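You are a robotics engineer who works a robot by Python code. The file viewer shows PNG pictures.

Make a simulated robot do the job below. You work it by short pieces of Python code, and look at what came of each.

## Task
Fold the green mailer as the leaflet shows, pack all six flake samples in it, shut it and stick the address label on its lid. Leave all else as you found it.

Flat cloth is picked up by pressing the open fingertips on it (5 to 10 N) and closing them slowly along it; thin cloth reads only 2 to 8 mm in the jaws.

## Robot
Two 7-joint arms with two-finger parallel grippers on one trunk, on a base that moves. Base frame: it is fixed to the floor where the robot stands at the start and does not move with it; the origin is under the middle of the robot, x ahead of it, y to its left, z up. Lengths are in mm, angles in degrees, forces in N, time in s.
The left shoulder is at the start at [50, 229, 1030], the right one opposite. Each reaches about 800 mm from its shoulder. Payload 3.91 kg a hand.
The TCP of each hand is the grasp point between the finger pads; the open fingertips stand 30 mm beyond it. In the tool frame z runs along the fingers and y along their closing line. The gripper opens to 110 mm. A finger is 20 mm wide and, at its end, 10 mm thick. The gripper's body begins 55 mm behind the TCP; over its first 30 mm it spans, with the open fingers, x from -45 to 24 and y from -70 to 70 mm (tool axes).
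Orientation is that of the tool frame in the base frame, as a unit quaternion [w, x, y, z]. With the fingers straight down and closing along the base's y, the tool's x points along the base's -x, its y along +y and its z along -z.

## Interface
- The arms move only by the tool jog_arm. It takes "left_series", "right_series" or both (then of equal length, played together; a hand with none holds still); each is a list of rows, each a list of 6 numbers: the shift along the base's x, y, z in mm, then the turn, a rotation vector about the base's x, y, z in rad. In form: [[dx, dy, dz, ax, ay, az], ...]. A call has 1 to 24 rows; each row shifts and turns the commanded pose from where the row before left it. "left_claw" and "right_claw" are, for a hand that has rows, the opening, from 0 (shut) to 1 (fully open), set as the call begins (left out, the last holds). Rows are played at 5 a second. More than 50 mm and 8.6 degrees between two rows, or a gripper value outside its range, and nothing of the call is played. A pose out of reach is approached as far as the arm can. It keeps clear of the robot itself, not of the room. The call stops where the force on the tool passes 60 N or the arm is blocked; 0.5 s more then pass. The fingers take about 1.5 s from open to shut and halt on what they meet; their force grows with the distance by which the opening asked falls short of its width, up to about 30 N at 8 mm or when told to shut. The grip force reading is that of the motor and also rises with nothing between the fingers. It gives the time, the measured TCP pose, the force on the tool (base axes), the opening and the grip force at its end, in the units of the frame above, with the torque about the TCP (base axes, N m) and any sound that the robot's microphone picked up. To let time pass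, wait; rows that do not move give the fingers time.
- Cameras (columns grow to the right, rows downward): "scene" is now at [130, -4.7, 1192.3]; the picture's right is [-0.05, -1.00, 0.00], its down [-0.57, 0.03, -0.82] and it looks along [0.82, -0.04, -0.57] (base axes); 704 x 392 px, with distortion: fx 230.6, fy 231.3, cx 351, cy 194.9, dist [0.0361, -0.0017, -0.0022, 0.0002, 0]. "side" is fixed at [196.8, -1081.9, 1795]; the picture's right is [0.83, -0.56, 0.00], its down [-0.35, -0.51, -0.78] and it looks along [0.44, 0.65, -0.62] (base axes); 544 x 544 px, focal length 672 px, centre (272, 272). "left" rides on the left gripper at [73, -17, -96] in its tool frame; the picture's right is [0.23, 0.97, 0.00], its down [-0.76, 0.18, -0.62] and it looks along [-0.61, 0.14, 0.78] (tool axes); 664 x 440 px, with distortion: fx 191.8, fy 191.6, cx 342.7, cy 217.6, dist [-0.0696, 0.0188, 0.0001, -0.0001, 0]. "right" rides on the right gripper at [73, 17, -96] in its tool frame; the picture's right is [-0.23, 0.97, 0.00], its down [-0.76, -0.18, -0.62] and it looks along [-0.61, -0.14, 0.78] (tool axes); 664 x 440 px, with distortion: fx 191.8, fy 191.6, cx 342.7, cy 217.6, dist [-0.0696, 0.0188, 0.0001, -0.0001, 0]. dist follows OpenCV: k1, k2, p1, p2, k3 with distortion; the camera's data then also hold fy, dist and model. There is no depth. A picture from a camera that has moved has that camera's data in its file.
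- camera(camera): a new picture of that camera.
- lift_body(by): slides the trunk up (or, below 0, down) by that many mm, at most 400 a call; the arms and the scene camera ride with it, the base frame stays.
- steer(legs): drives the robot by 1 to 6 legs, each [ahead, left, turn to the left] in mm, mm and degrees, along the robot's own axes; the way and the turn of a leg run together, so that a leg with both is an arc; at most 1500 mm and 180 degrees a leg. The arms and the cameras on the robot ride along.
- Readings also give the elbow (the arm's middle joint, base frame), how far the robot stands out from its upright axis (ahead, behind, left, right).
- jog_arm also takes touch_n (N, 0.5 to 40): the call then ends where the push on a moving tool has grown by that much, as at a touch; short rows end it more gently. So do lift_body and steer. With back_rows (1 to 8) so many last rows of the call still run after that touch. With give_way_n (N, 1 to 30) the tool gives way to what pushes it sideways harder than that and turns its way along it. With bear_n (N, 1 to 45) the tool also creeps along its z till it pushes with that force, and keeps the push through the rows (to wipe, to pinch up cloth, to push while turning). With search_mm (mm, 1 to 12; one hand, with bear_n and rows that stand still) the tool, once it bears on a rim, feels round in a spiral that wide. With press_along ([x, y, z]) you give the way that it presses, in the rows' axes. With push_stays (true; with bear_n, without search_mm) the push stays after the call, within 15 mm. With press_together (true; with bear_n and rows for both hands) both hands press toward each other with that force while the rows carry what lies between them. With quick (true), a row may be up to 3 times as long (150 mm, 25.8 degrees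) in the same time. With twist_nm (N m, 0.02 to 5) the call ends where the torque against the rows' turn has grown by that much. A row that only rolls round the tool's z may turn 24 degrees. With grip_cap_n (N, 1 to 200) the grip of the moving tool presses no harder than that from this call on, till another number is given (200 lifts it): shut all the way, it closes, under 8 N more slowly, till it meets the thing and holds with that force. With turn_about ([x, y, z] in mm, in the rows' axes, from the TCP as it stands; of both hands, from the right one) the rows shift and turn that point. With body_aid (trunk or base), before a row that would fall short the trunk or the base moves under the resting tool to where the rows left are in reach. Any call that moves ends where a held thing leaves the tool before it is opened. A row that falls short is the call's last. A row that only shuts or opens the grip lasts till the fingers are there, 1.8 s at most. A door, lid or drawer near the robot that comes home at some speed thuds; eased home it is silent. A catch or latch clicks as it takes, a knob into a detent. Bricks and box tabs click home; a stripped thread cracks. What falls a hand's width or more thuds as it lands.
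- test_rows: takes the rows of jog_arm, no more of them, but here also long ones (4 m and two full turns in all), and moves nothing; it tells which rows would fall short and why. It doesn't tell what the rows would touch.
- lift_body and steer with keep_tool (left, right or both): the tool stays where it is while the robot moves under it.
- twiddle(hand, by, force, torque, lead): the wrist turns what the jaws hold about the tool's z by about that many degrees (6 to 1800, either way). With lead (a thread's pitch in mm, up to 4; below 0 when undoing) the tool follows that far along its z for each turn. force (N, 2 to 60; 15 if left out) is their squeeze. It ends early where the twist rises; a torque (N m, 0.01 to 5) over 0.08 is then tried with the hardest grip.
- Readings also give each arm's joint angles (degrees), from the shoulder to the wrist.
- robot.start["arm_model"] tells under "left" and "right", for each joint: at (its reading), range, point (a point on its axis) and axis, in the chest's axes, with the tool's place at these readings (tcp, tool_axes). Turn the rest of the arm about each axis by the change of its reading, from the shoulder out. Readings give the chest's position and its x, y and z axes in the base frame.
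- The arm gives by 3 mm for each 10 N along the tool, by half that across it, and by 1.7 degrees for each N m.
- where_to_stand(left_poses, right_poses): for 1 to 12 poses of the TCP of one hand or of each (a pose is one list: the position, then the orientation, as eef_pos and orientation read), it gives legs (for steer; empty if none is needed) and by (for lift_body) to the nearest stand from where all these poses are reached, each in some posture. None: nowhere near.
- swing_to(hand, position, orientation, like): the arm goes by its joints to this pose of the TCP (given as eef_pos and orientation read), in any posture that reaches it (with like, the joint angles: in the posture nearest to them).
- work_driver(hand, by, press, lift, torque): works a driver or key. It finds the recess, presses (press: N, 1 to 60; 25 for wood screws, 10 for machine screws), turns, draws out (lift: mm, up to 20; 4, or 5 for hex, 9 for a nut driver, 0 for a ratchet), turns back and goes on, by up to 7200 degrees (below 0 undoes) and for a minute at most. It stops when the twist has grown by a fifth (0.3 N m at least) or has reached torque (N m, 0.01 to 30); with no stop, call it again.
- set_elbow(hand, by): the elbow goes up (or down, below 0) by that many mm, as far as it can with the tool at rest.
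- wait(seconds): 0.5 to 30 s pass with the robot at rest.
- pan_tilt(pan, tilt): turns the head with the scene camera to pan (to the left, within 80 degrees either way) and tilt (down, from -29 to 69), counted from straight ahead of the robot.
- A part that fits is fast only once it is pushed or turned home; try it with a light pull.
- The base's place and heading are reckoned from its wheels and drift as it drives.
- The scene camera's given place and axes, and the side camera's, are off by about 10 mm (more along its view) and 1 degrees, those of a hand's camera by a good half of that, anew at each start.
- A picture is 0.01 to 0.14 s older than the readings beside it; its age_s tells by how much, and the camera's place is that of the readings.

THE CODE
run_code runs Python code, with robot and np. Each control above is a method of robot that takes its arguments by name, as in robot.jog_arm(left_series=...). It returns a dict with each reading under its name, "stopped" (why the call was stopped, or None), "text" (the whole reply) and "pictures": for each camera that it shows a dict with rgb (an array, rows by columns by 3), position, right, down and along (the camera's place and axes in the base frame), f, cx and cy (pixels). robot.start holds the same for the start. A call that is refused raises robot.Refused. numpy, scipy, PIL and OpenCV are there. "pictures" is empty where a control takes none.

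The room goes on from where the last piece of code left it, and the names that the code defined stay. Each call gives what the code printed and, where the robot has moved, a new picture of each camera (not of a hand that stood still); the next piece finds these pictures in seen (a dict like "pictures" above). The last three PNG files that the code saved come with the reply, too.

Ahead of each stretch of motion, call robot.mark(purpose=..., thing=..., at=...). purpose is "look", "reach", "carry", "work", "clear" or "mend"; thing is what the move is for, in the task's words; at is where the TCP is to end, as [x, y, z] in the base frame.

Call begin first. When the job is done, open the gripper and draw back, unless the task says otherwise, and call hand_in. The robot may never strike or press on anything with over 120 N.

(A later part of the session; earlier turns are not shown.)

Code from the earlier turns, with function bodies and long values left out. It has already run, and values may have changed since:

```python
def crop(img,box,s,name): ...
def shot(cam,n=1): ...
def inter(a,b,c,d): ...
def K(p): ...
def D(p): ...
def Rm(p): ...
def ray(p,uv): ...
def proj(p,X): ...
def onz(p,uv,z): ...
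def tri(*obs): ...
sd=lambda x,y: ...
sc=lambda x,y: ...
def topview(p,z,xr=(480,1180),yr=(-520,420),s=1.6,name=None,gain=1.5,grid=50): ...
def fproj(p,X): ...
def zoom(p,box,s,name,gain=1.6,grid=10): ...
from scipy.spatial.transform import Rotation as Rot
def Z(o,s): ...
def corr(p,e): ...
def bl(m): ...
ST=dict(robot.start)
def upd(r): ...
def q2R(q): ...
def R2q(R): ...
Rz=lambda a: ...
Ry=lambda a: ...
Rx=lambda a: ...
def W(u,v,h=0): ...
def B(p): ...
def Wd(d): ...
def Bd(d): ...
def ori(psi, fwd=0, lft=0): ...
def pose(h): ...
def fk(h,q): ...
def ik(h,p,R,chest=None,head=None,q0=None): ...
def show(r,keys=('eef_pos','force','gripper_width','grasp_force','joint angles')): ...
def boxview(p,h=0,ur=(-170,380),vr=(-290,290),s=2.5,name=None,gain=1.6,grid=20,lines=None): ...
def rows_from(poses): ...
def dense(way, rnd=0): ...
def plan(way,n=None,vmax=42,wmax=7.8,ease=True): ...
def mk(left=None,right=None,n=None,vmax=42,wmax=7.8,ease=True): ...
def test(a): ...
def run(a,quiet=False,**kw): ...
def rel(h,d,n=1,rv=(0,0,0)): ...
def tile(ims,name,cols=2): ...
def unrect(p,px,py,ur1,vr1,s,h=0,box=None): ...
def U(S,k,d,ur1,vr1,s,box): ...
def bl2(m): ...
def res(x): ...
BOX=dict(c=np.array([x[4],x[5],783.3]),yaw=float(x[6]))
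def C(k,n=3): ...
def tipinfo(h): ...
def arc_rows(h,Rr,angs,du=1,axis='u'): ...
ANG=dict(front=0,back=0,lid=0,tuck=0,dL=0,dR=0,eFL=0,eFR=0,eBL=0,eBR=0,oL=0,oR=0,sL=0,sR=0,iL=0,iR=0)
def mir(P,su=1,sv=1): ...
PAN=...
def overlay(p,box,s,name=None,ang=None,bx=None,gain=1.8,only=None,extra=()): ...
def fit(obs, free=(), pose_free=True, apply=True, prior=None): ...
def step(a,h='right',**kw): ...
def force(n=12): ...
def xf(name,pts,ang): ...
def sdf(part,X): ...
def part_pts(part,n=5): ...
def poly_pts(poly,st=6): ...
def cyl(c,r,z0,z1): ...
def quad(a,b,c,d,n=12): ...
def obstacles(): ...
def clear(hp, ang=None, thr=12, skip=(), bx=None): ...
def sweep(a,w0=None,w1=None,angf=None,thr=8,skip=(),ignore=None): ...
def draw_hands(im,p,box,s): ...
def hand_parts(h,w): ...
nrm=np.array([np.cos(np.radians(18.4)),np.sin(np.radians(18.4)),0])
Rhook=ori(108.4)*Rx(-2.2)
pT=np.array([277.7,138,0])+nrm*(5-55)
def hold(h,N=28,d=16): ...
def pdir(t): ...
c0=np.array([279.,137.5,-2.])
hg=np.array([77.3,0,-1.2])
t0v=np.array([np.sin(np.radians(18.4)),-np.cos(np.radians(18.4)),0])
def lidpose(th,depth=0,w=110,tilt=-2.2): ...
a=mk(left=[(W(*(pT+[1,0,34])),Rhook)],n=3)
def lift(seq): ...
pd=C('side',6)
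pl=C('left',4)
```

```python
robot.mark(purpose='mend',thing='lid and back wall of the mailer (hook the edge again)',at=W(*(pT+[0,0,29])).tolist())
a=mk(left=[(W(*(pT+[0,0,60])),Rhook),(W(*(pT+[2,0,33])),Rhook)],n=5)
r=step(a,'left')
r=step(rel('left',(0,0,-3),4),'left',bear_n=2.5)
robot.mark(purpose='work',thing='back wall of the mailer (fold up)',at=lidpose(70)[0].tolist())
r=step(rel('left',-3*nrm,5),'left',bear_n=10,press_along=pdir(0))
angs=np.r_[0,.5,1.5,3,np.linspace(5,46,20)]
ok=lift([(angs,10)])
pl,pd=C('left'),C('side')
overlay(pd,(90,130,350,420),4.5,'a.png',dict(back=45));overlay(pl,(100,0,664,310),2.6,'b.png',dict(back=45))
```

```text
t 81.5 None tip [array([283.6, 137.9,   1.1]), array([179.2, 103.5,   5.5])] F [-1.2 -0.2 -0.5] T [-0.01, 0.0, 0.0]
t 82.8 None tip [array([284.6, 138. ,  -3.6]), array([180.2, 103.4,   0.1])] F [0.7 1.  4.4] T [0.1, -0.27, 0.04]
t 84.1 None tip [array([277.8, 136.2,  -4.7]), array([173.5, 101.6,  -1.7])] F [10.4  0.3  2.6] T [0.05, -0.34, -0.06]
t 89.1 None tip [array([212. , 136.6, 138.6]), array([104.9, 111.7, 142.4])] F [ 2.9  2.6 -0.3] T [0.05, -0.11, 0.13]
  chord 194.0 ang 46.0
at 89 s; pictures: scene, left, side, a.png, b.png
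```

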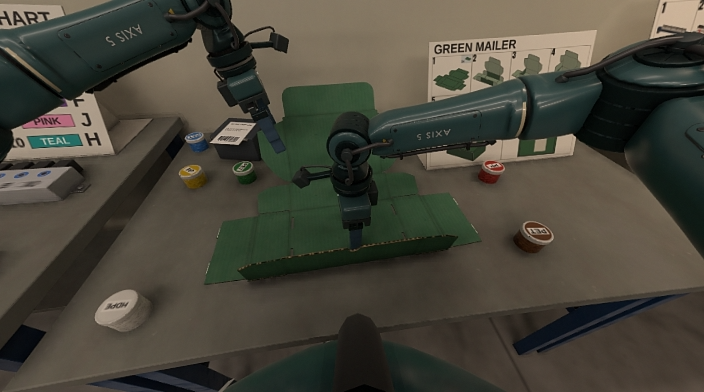

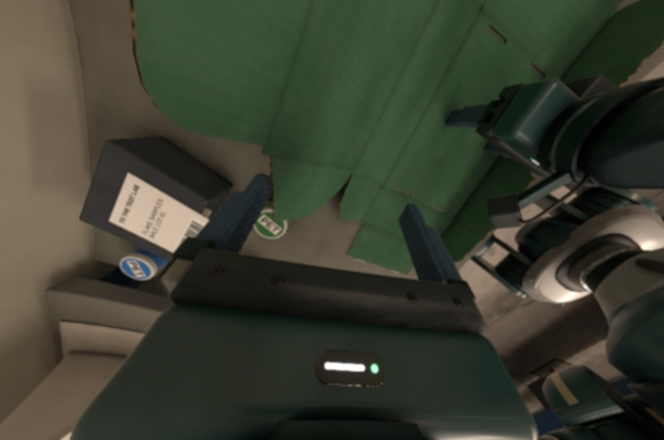

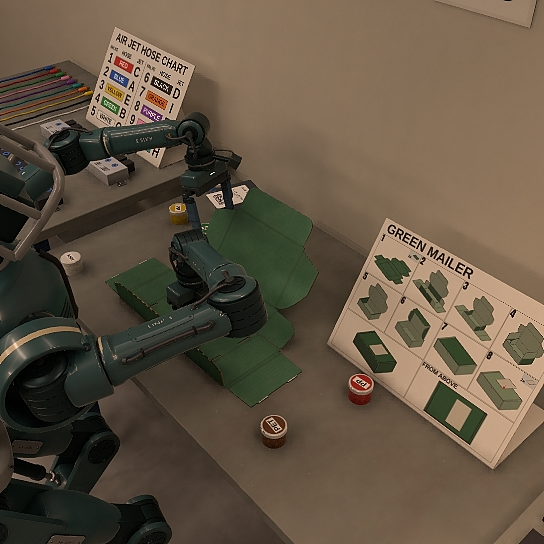

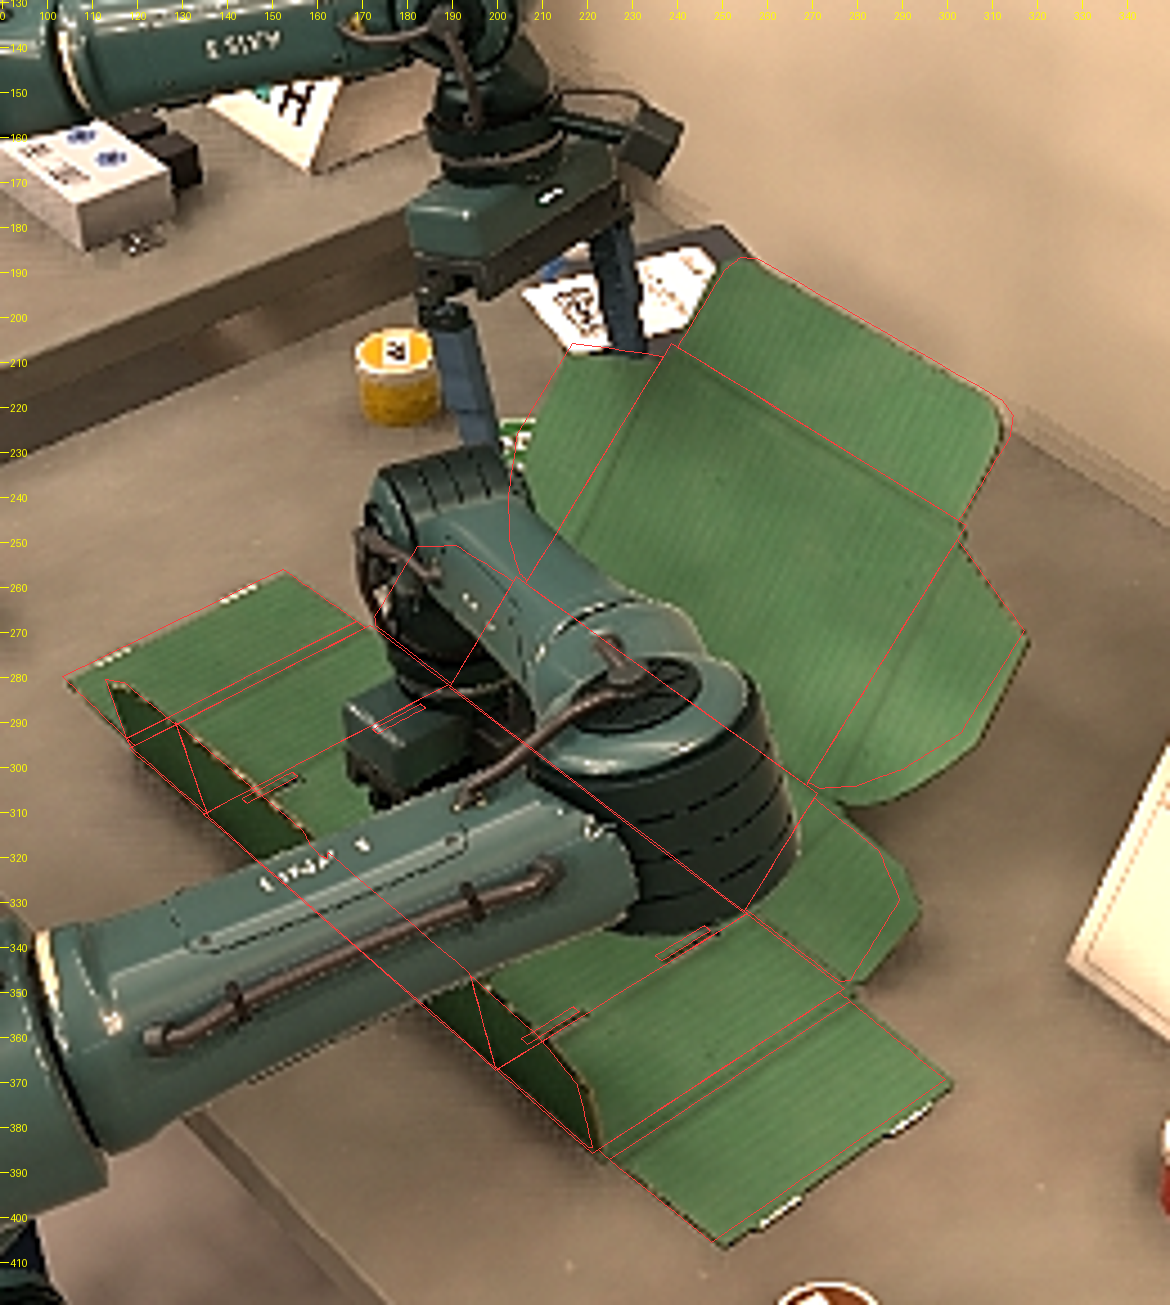

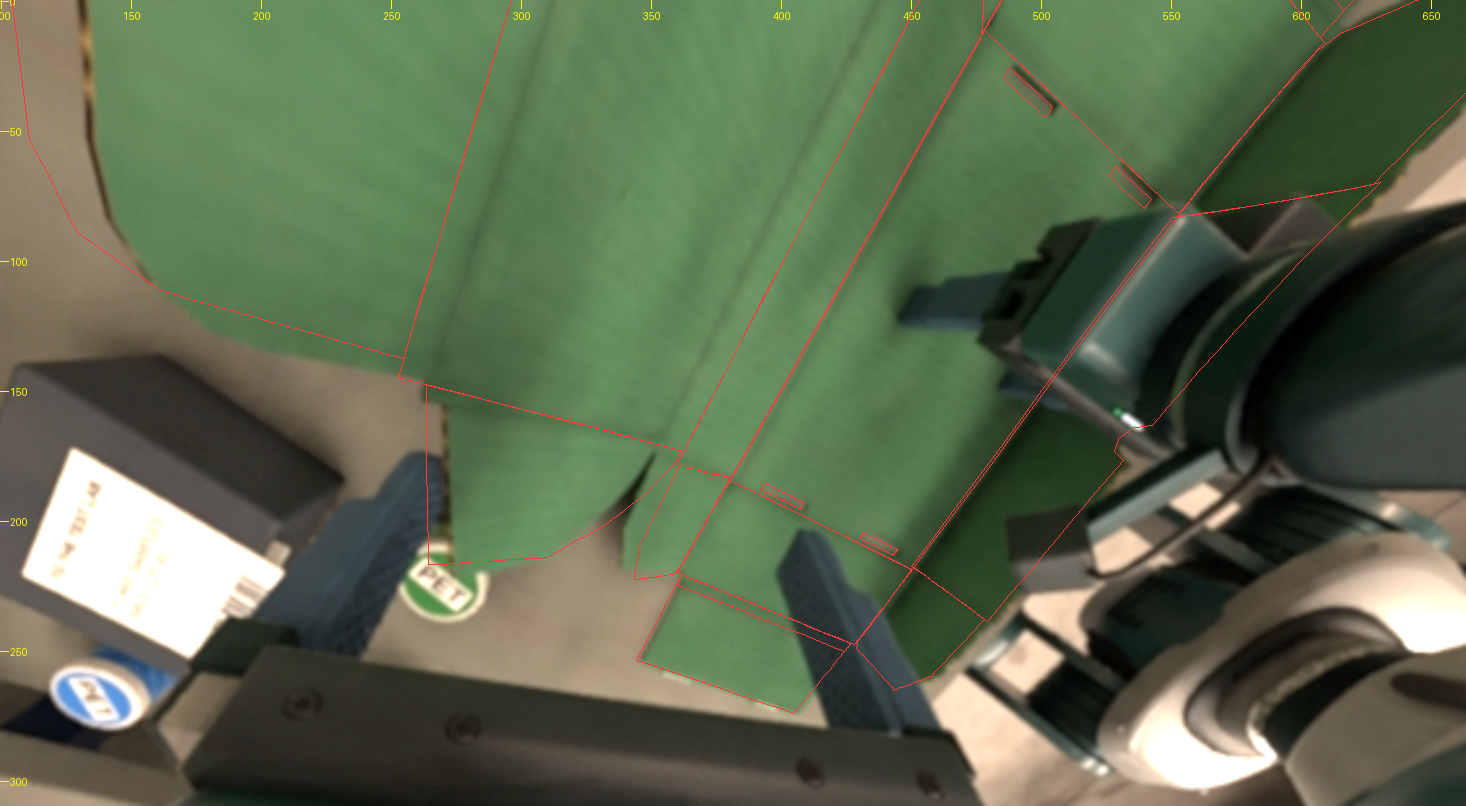

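```python
a=Z((100,0),2.6)
def fitlid(obs,free=('back','lid')): return fit(obs,free,pose_free=False)
ANG.update(back=30,lid=24)
fitlid([(pl,'back',((146.3,0),(146.3,100)),a(880,0)),(pl,'back',((146.3,0),(146.3,100)),a(700,370)),(pl,'lid',((295,0),(295,100)),a(552,0)),(pl,'lid',((295,0),(295,100)),a(450,350)),(pl,'eBL',(128,190),a(625,568))])
def lidpose2(th,rad,v=137.5,w=110):
    p,R=lidpose(min(th,90),0,w);c=np.array([77.3+rad*np.cos(np.radians(th)),v,-1.2+rad*np.sin(np.radians(th))])
    return W(*c)-R.apply([0,-w/2,30]),R
a={'left_series':rows_from([lidpose2(t,r_) for t,r_ in zip(np.linspace(46,80,13),np.linspace(194,190,13))])}
test(a);sweep(a,angf=lambda t:dict(back=30+42*t,lid=24-12*t),thr=25)
```

```text
shift [-0. -0.] dyaw 0.00 {'back': 32.8, 'lid': 21.7} res [ 1.1 -0.6  1.8 -1.6 -1.   0.5]
12 rows: every row is in reach
clearance: [(-3.6, 'l', 'tipm', 'dL', 'row5'), (0.7, 'r', 'tipm', 'base', 'row0'), (0.7, 'r', 'tipp', 'base', 'row0'), (14.9, 'l', 'finm', 'dL', 'row12'), (17.1, 'l', 'tipm', 'lid', 'row0'), (22.2, 'r', 'finm', 'front', 'row0'), (23.6, 'l', 'finm', 'lid', 'row12'), (24.5, 'r', 'body', 'front', 'row0'), (24.7, 'r', 'finm', 'base', 'row0'), (24.7, 'r', 'finp', 'base', 'row0'), (24.9, 'r', 'tipm', 'front', 'row0')]
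at 89 s; pictures: scene, side
```

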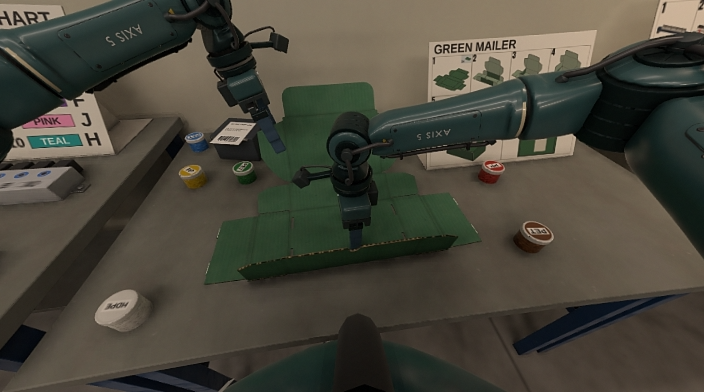

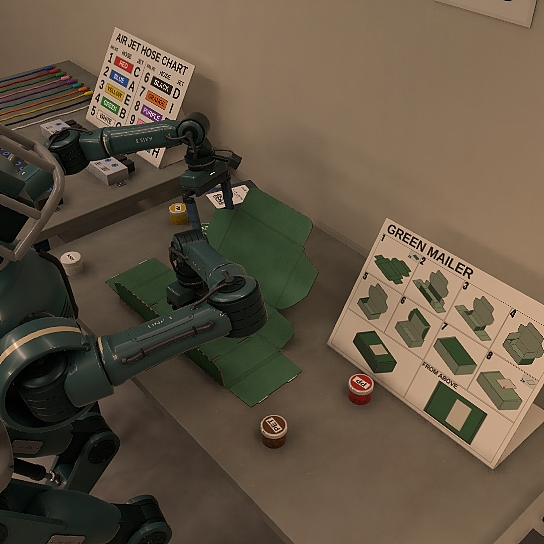

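```python
a={'left_series':rows_from([lidpose2(t,r_) for t,r_ in zip(np.r_[46,47.5,np.linspace(50,83,11),85],np.linspace(194,189,14))])}
r=step(a,'left')
pl,pd,ps=C('left'),C('side'),C('scene')
an=dict(back=76,lid=14)
overlay(pd,(90,130,350,420),4.5,'a.png',an);overlay(pl,(100,0,664,310),2.6,'b.png',an);overlay(ps,(190,10,500,300),4.5,'c.png',an)
```

```text
t 92.1 None tip [array([ 93.6, 135.1, 187.6]), array([-16.3, 133.7, 191.5])] F [1.6 0.6 0.6] T [0.05, -0.08, 0.08]
at 92 s; pictures: scene, left, side, a.png, b.png, c.png
```

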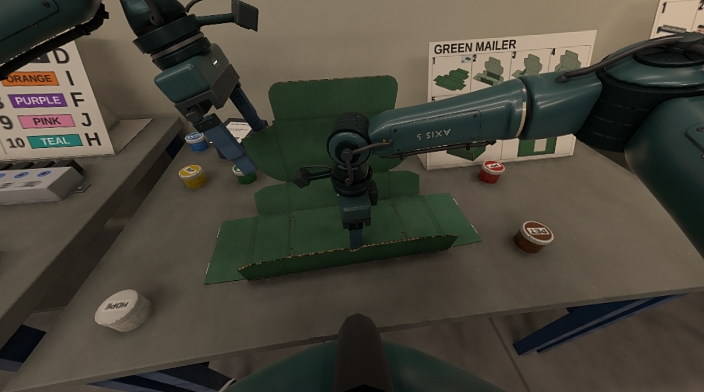

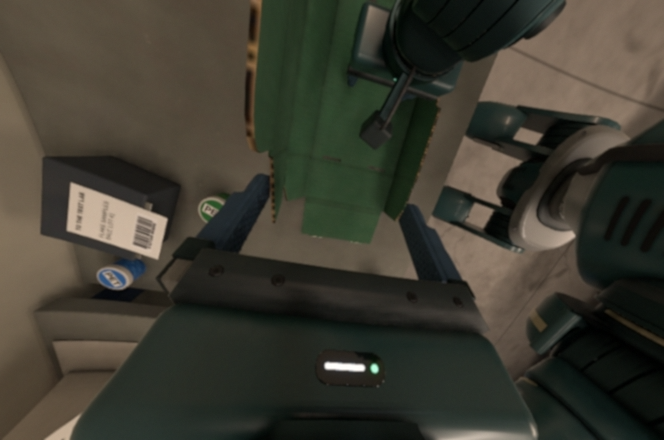

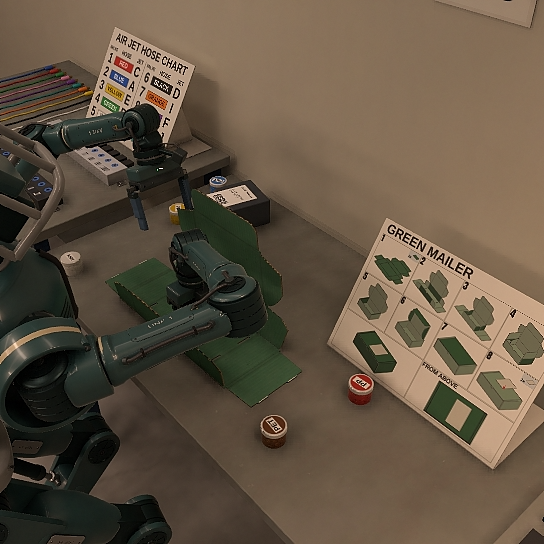

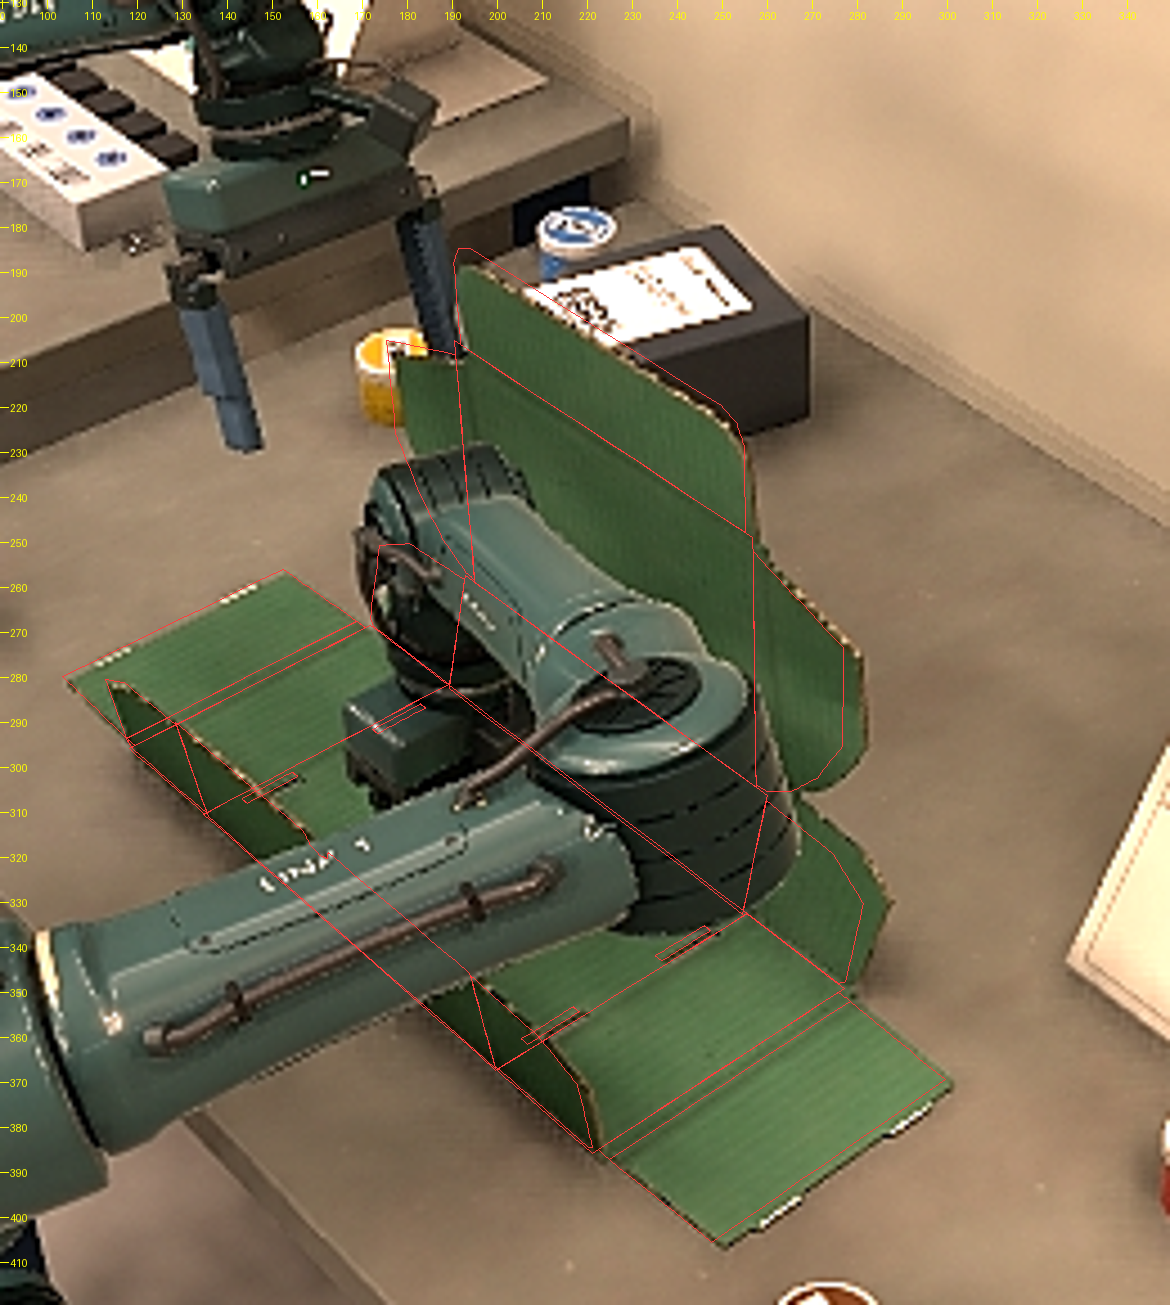

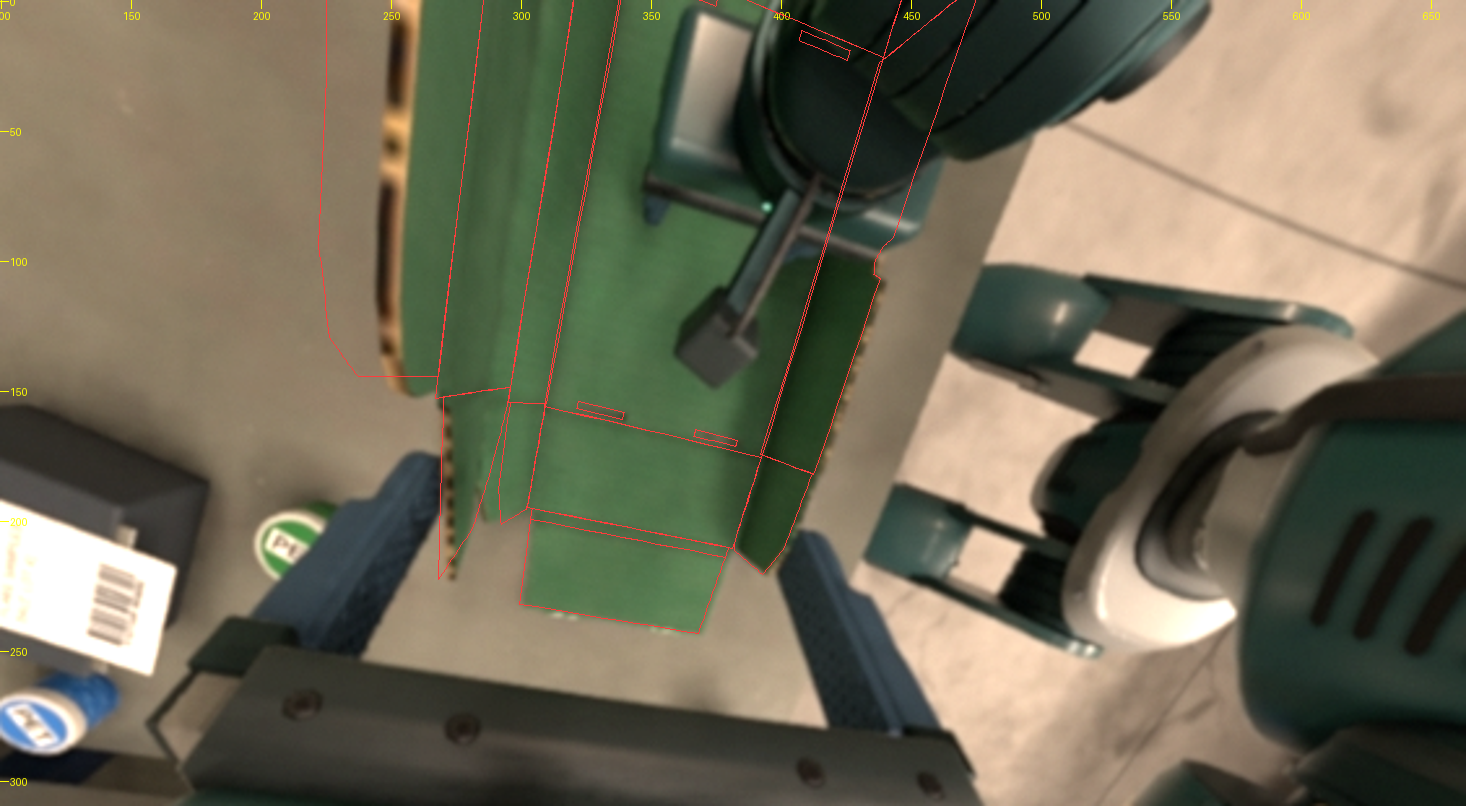

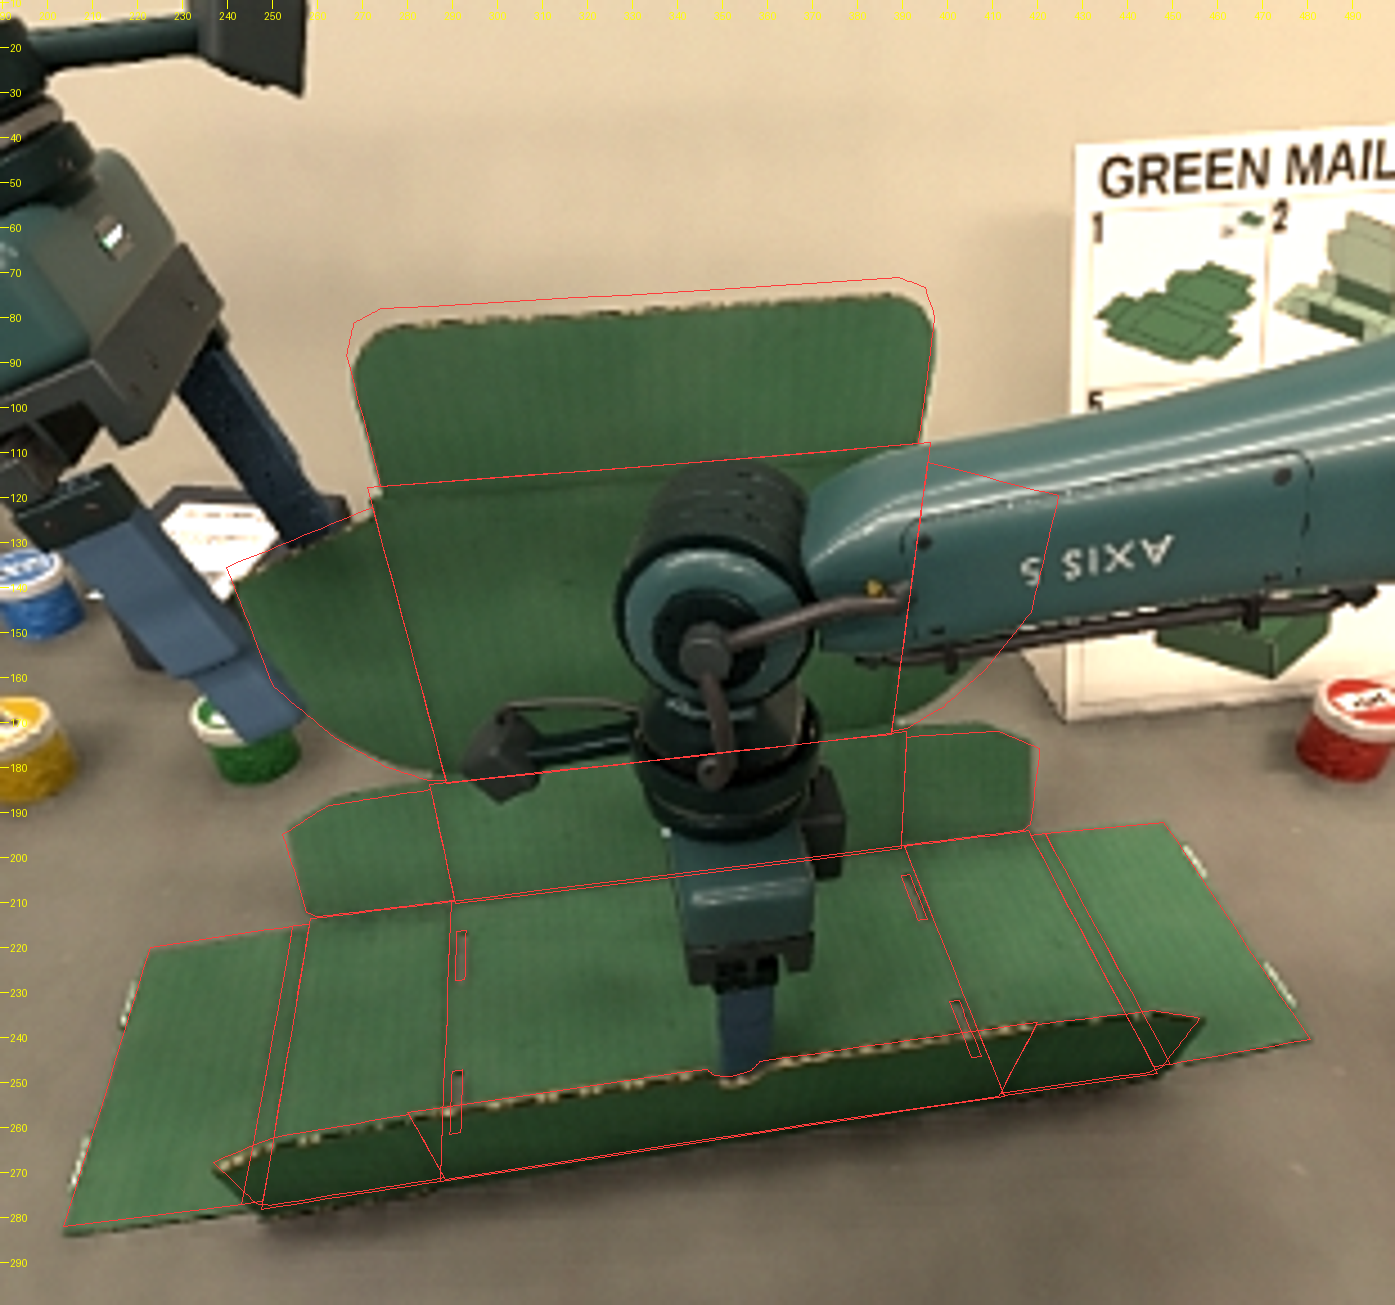

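```python
def lidpose3(th,cu,cz,w=110,v=137.5):
    p,R=lidpose(min(th,90),0,w);return W(cu,v,cz)-R.apply([0,-w/2,30]),R
def backp(t): return lidpose3(t,77.3+201*np.cos(np.radians(t))+1,201*np.sin(np.radians(t))-14)
ps_=[pose('left')]+[backp(t) for t in(80,72,63,54,45,36,28,22,18)]
a={'left_series':rows_from(ps_)};test(a)
r=step(a,'left')
pl,pd,ps=C('left'),C('side'),C('scene')
an=dict(back=22,lid=0)
overlay(pd,(90,130,350,420),4.5,'a.png',an);overlay(pl,(100,0,664,310),2.6,'b.png',an)
```

```text
9 rows: every row is in reach
t 94.4 None tip [array([269.6, 136.8,  50. ]), array([164.7, 104. ,  53.9])] F [ 0.  -0.5  0.1] T [0.02, -0.0, -0.01]
at 94 s; pictures: scene, left, side, a.png, b.png
```

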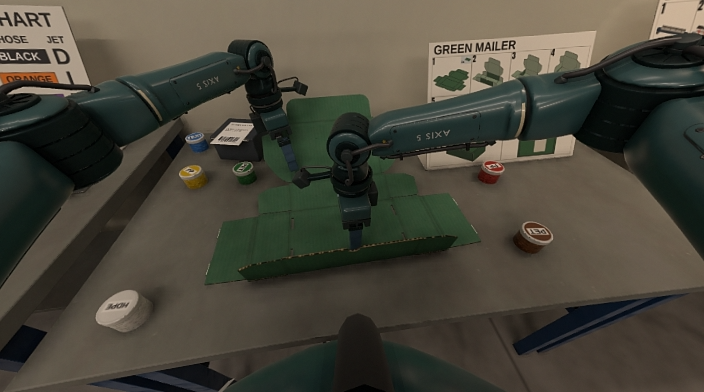

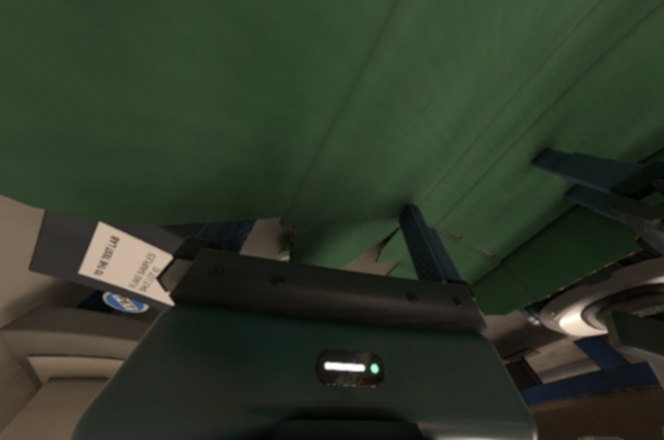

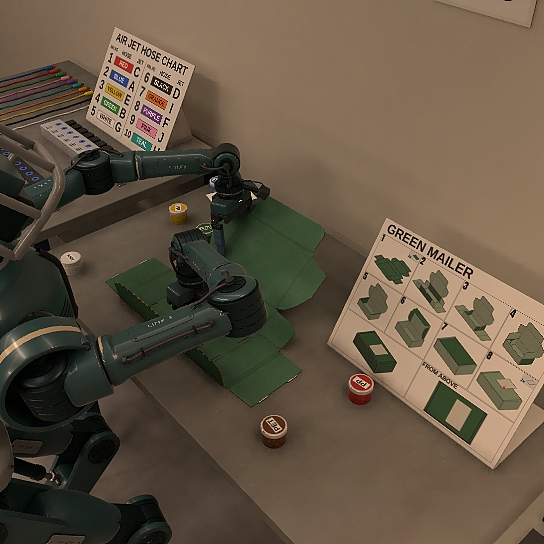

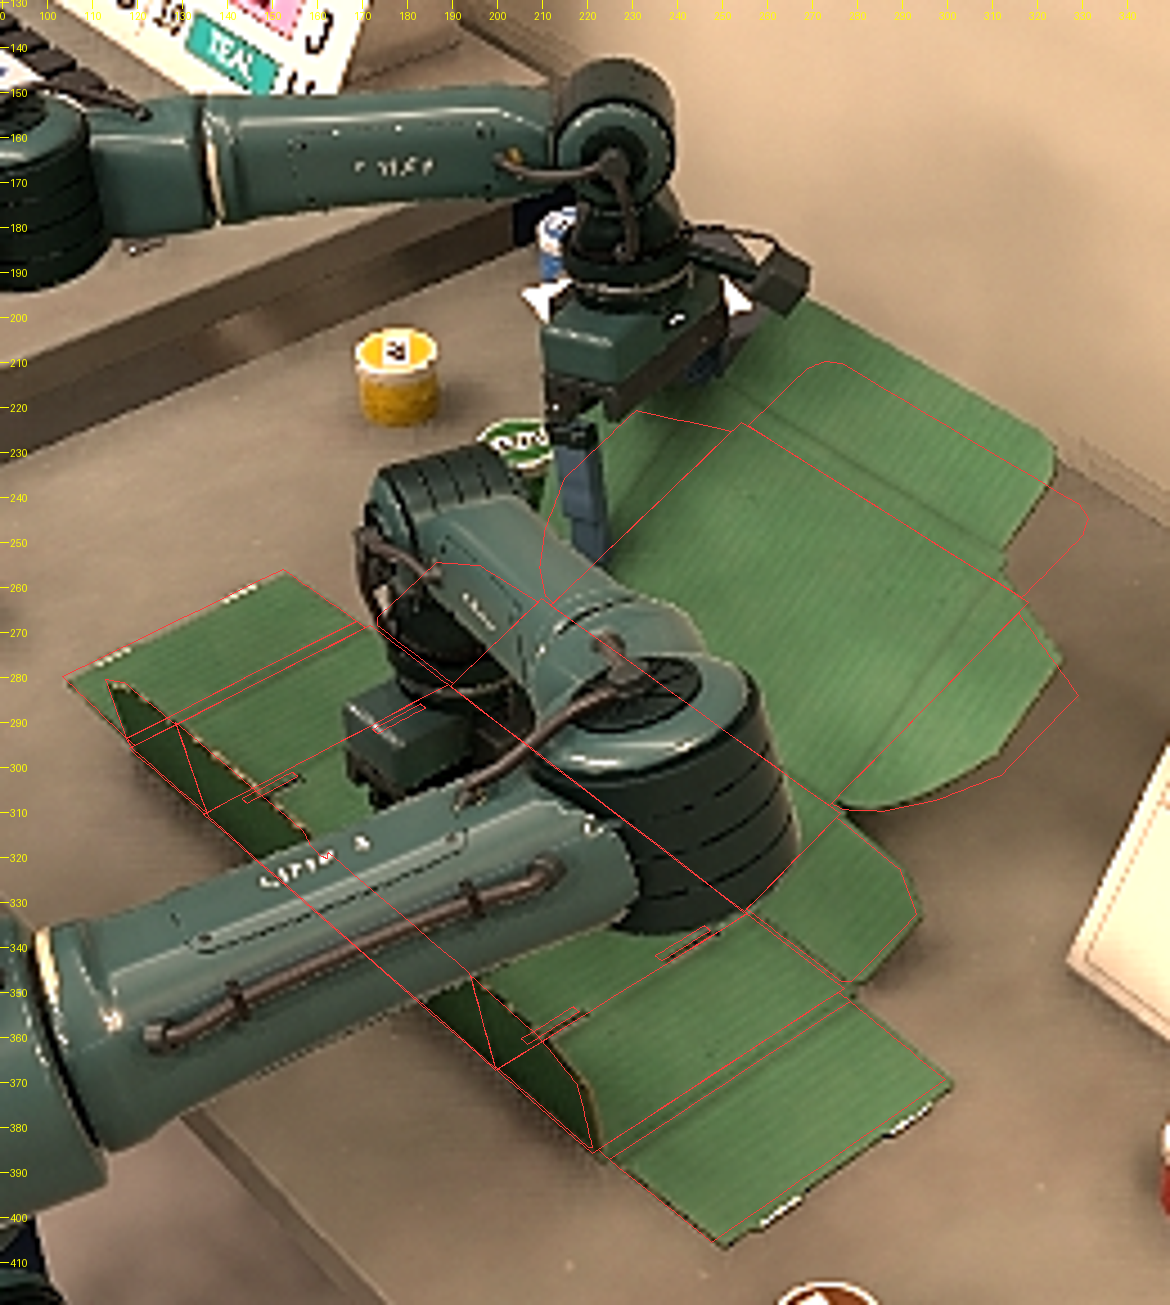

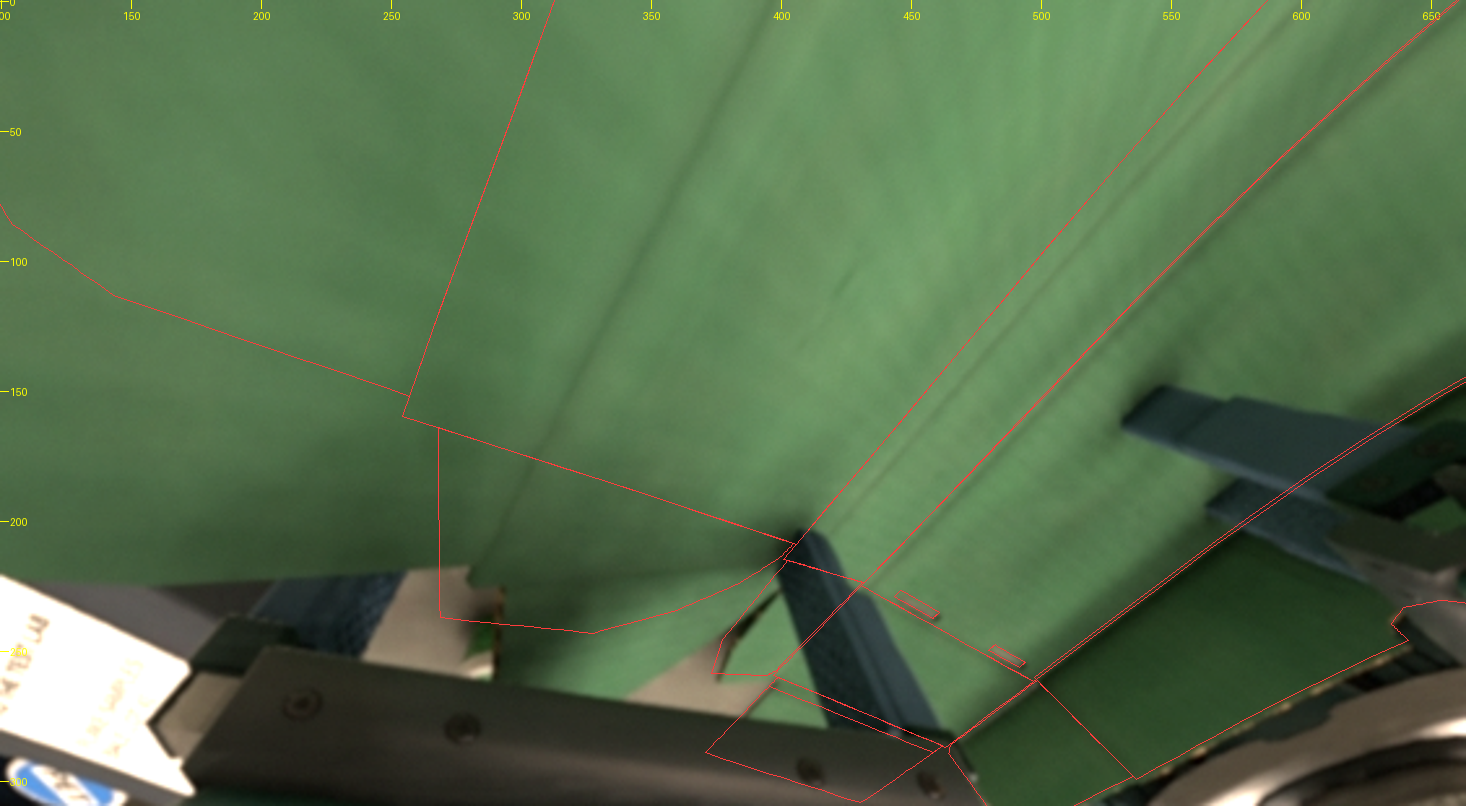

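```python
a=Z((100,0),2.6);ANG.update(back=27,lid=8)
fitlid([(pl,'back',((146.3,0),(146.3,100)),a(1310,0)),(pl,'back',((146.3,0),(146.3,100)),a(900,450)),(pl,'lid',((295,0),(295,100)),a(775,0)),(pl,'lid',((295,0),(295,100)),a(500,520))])
robot.mark(purpose='reach',thing='green mailer (hold its right side panel down)',at=W(0,-248,30).tolist())
Rh=ori(-90,0,18);pH=W(0,-238,12)-Rh.apply([0,0,30])
a=mk(right=[(W(-5,-15,55),None),(W(0,-200,62),Rh),(pH+[0,0,10],Rh)]);test(a);sweep(a,w1=dict(right=90),thr=15)
r=run(a,right_claw=0.82,quiet=True);print(tipinfo('right'))
def hold(h,N=28,d=16):
    r=run(rel(h,(0,0,-d),int(np.ceil(d/2))),touch_n=5,quiet=True)
    r=run(rel(h,(0,0,0),4),bear_n=N,push_stays=True,press_along=[0,0,-1],quiet=True);return r
r=hold('right',30,d=max(4,tipinfo('right')[0][2]+2));show(r);print(tipinfo('right'))
```

```text
shift [0. 0.] dyaw -0.00 {'back': 28.2, 'lid': 11.0} res [-0.5  0.4 -0.8  0.8]
8 rows: every row is in reach
clearance: [(0.1, 'l', 'tipp', 'lid', 'row0'), (0.7, 'r', 'tipm', 'base', 'row0'), (0.7, 'r', 'tipp', 'base', 'row0'), (1.3, 'l', 'tipp', 'dL', 'row0'), (13.2, 'l', 'body', 'lid', 'row0'), (13.2, 'l', 'body', 'tuck', 'row0')]
[array([ -44.3, -239.2,    9.5]), array([  46.1, -239.5,    8.9])]
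t 99.2 stopped None
  left B [216.4 125.   80.3] F [-0.9  0.2  0.4] w 110.0 g 0.1 q [91, 21, -88, 52, -86, 89, -33]
  right B [   1.3 -247.5   30.9] F [-5.1 -0.4 29.1] w 90.5 g 0.0 q [94, 57, -102, 100, -74, 71, -59]
  | right joints allow a turn about the tool's z of: [240.0, -110.0]
[array([ -43.8, -237.9,    2.3]), array([  46.7, -238.3,    2.5])]
at 99 s; pictures: scene, right, side
```

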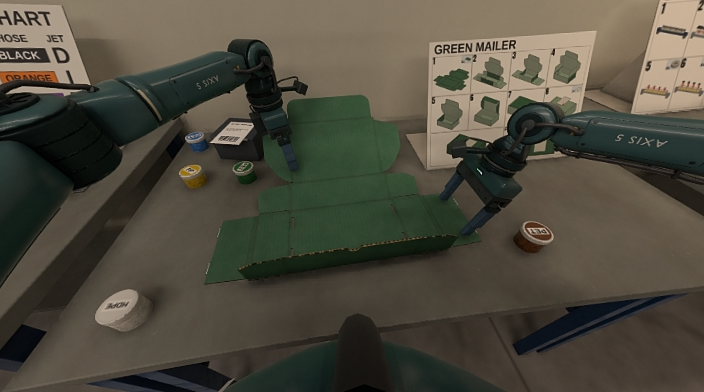

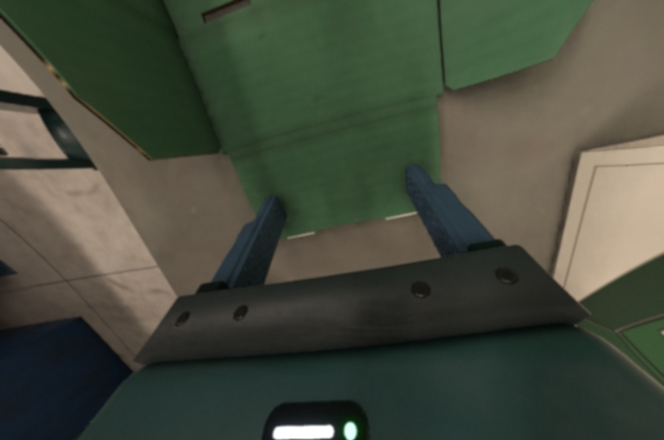

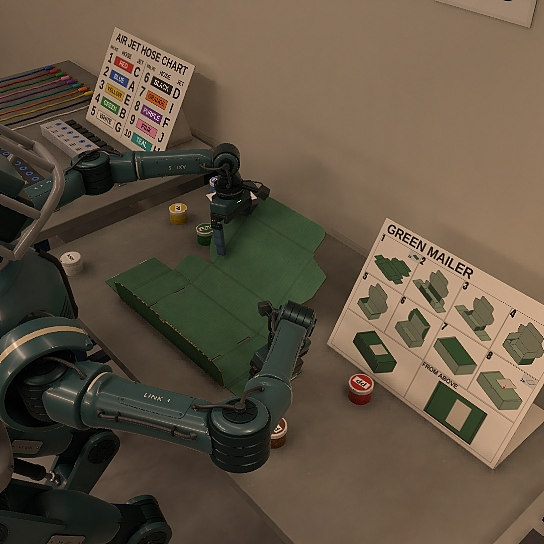

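```python
def arcp(al,rad,w): return lidpose3(min(al,90),77.3+rad*np.cos(np.radians(al)),-1.2+rad*np.sin(np.radians(al)),w)
def edgep(al,ch,dz=12): return lidpose3(al,77.3+ch*np.cos(np.radians(al)),ch*np.sin(np.radians(al))-1.2-dz)
seq1=[pose('left'),lidpose3(28,258,80),edgep(36,203)]+[edgep(al,ch) for al,ch in zip(np.linspace(43,92,8),np.linspace(200,196,8))]
a1={'left_series':rows_from(seq1)};test(a1);sweep(a1,angf=lambda t:dict(back=28+44*max(0,t-.2)/.8,lid=11+19*max(0,t-.2)/.8),thr=20)
seq2=[seq1[-1],arcp(103,184,55),arcp(110,184,40)]+[arcp(al,184,40) for al in np.r_[np.linspace(118,145,5),149]]
a2={'left_series':rows_from(seq2)}
test({'left_series':a1['left_series']+a2['left_series']})
for al,ps_ in zip([110,118,125,132,138,145,149],seq2[2:]): print(al,clear({'left':(*ps_,40),'right':(*pose('right'),90)},dict(back=al-19.3,lid=30),thr=15))
```

```text
10 rows: every row is in reach
clearance: [(-2.2, 'l', 'tipm', 'dL', 'row10'), (0.6, 'l', 'tipp', 'lid', 'row0'), (0.8, 'r', 'tipm', 'iR', 'row0'), (1.1, 'l', 'tipp', 'dL', 'row0'), (1.1, 'r', 'tipp', 'iR', 'row0'), (13.3, 'l', 'body', 'lid', 'row0'), (13.7, 'l', 'finm', 'dL', 'row6'), (14.8, 'l', 'body', 'tuck', 'row0'), (17.4, 'l', 'body', 'dL', 'row0'), (17.9, 'l', 'finp', 'lid', 'row0'), (18.0, 'l', 'tipm', 'lid', 'row8'), (18.9, 'l', 'finp', 'dL', 'row0')]
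18 rows: every row is in reach
110 [(0.1, 'l', 'tipm', 'dL'), (0.8, 'r', 'tipm', 'iR'), (1.1, 'r', 'tipp', 'iR'), (14.3, 'r', 'cam', 'dR')]
118 [(0.2, 'l', 'tipm', 'dL'), (0.8, 'r', 'tipm', 'iR'), (1.1, 'r', 'tipp', 'iR')]
125 [(0.8, 'r', 'tipm', 'iR'), (0.9, 'l', 'tipm', 'dL'), (1.1, 'r', 'tipp', 'iR')]
132 [(0.8, 'r', 'tipm', 'iR'), (1.0, 'l', 'tipm', 'dL'), (1.1, 'r', 'tipp', 'iR')]
138 [(-1.1, 'l', 'tipm', 'dL'), (0.8, 'r', 'tipm', 'iR'), (1.1, 'r', 'tipp', 'iR')]
145 [(-1.1, 'l', 'tipm', 'dL'), (0.8, 'r', 'tipm', 'iR'), (1.1, 'r', 'tipp', 'iR')]
149 [(-1.4, 'l', 'tipm', 'dL'), (0.8, 'r', 'tipm', 'iR'), (1.1, 'r', 'tipp', 'iR')]
at 99 s; pictures: scene, side
```

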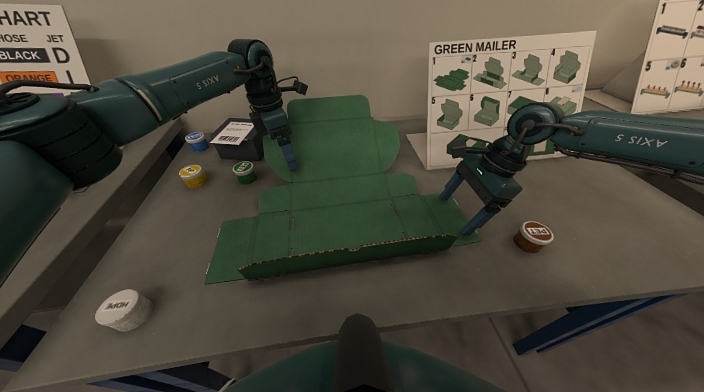

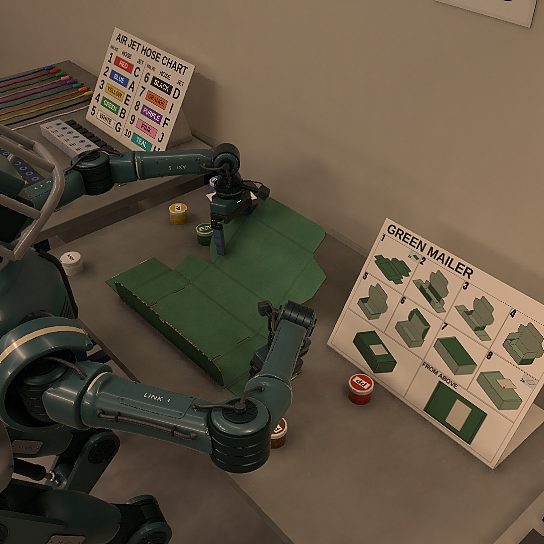

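```python
robot.mark(purpose='work',thing='back wall of the mailer (overfold it)',at=seq2[-1][0].tolist())
r=step(a1,'left')
if np.linalg.norm(r['left_force'])<8:
    r=step(a2,'left',left_claw=0.36)
show(r)
pl,pd,ps,pr=C('left'),C('side'),C('scene'),C('right')
an=dict(back=129,lid=30)
overlay(pd,(60,190,320,420),5,'a.png',an);overlay(pr,(0,0,664,310),2.3,'b.png',an);overlay(ps,(170,130,520,335),4.3,'c.png',an)
```

```text
t 101.6 None tip [array([ 70.6, 136.8, 185. ]), array([-39.3, 138. , 188.7])] F [1.2 0.9 1. ] T [0.02, -0.04, 0.09]
t 103.8 None tip [array([-81.7, 137.1,  93.2]), array([-121.4,  137.4,   94.7])] F [0.5 0.1 1.4] T [-0.05, -0.03, -0.02]
t 103.8 stopped None
  left B [-100.4  146.7  122.4] F [0.5 0.1 1.4] w 39.7 g 0.1 q [91, 60, -77, 138, -76, 81, -2]
  right B [   1.3 -247.4   30.8] F [-6.3 -2.6 30.5] w 90.5 g 0.0 q [94, 57, -102, 100, -73, 72, -59]
  | left joints allow a turn about the tool's z of: [170.0, -180.0]
at 104 s; pictures: scene, left, side, a.png, b.png, c.png
```

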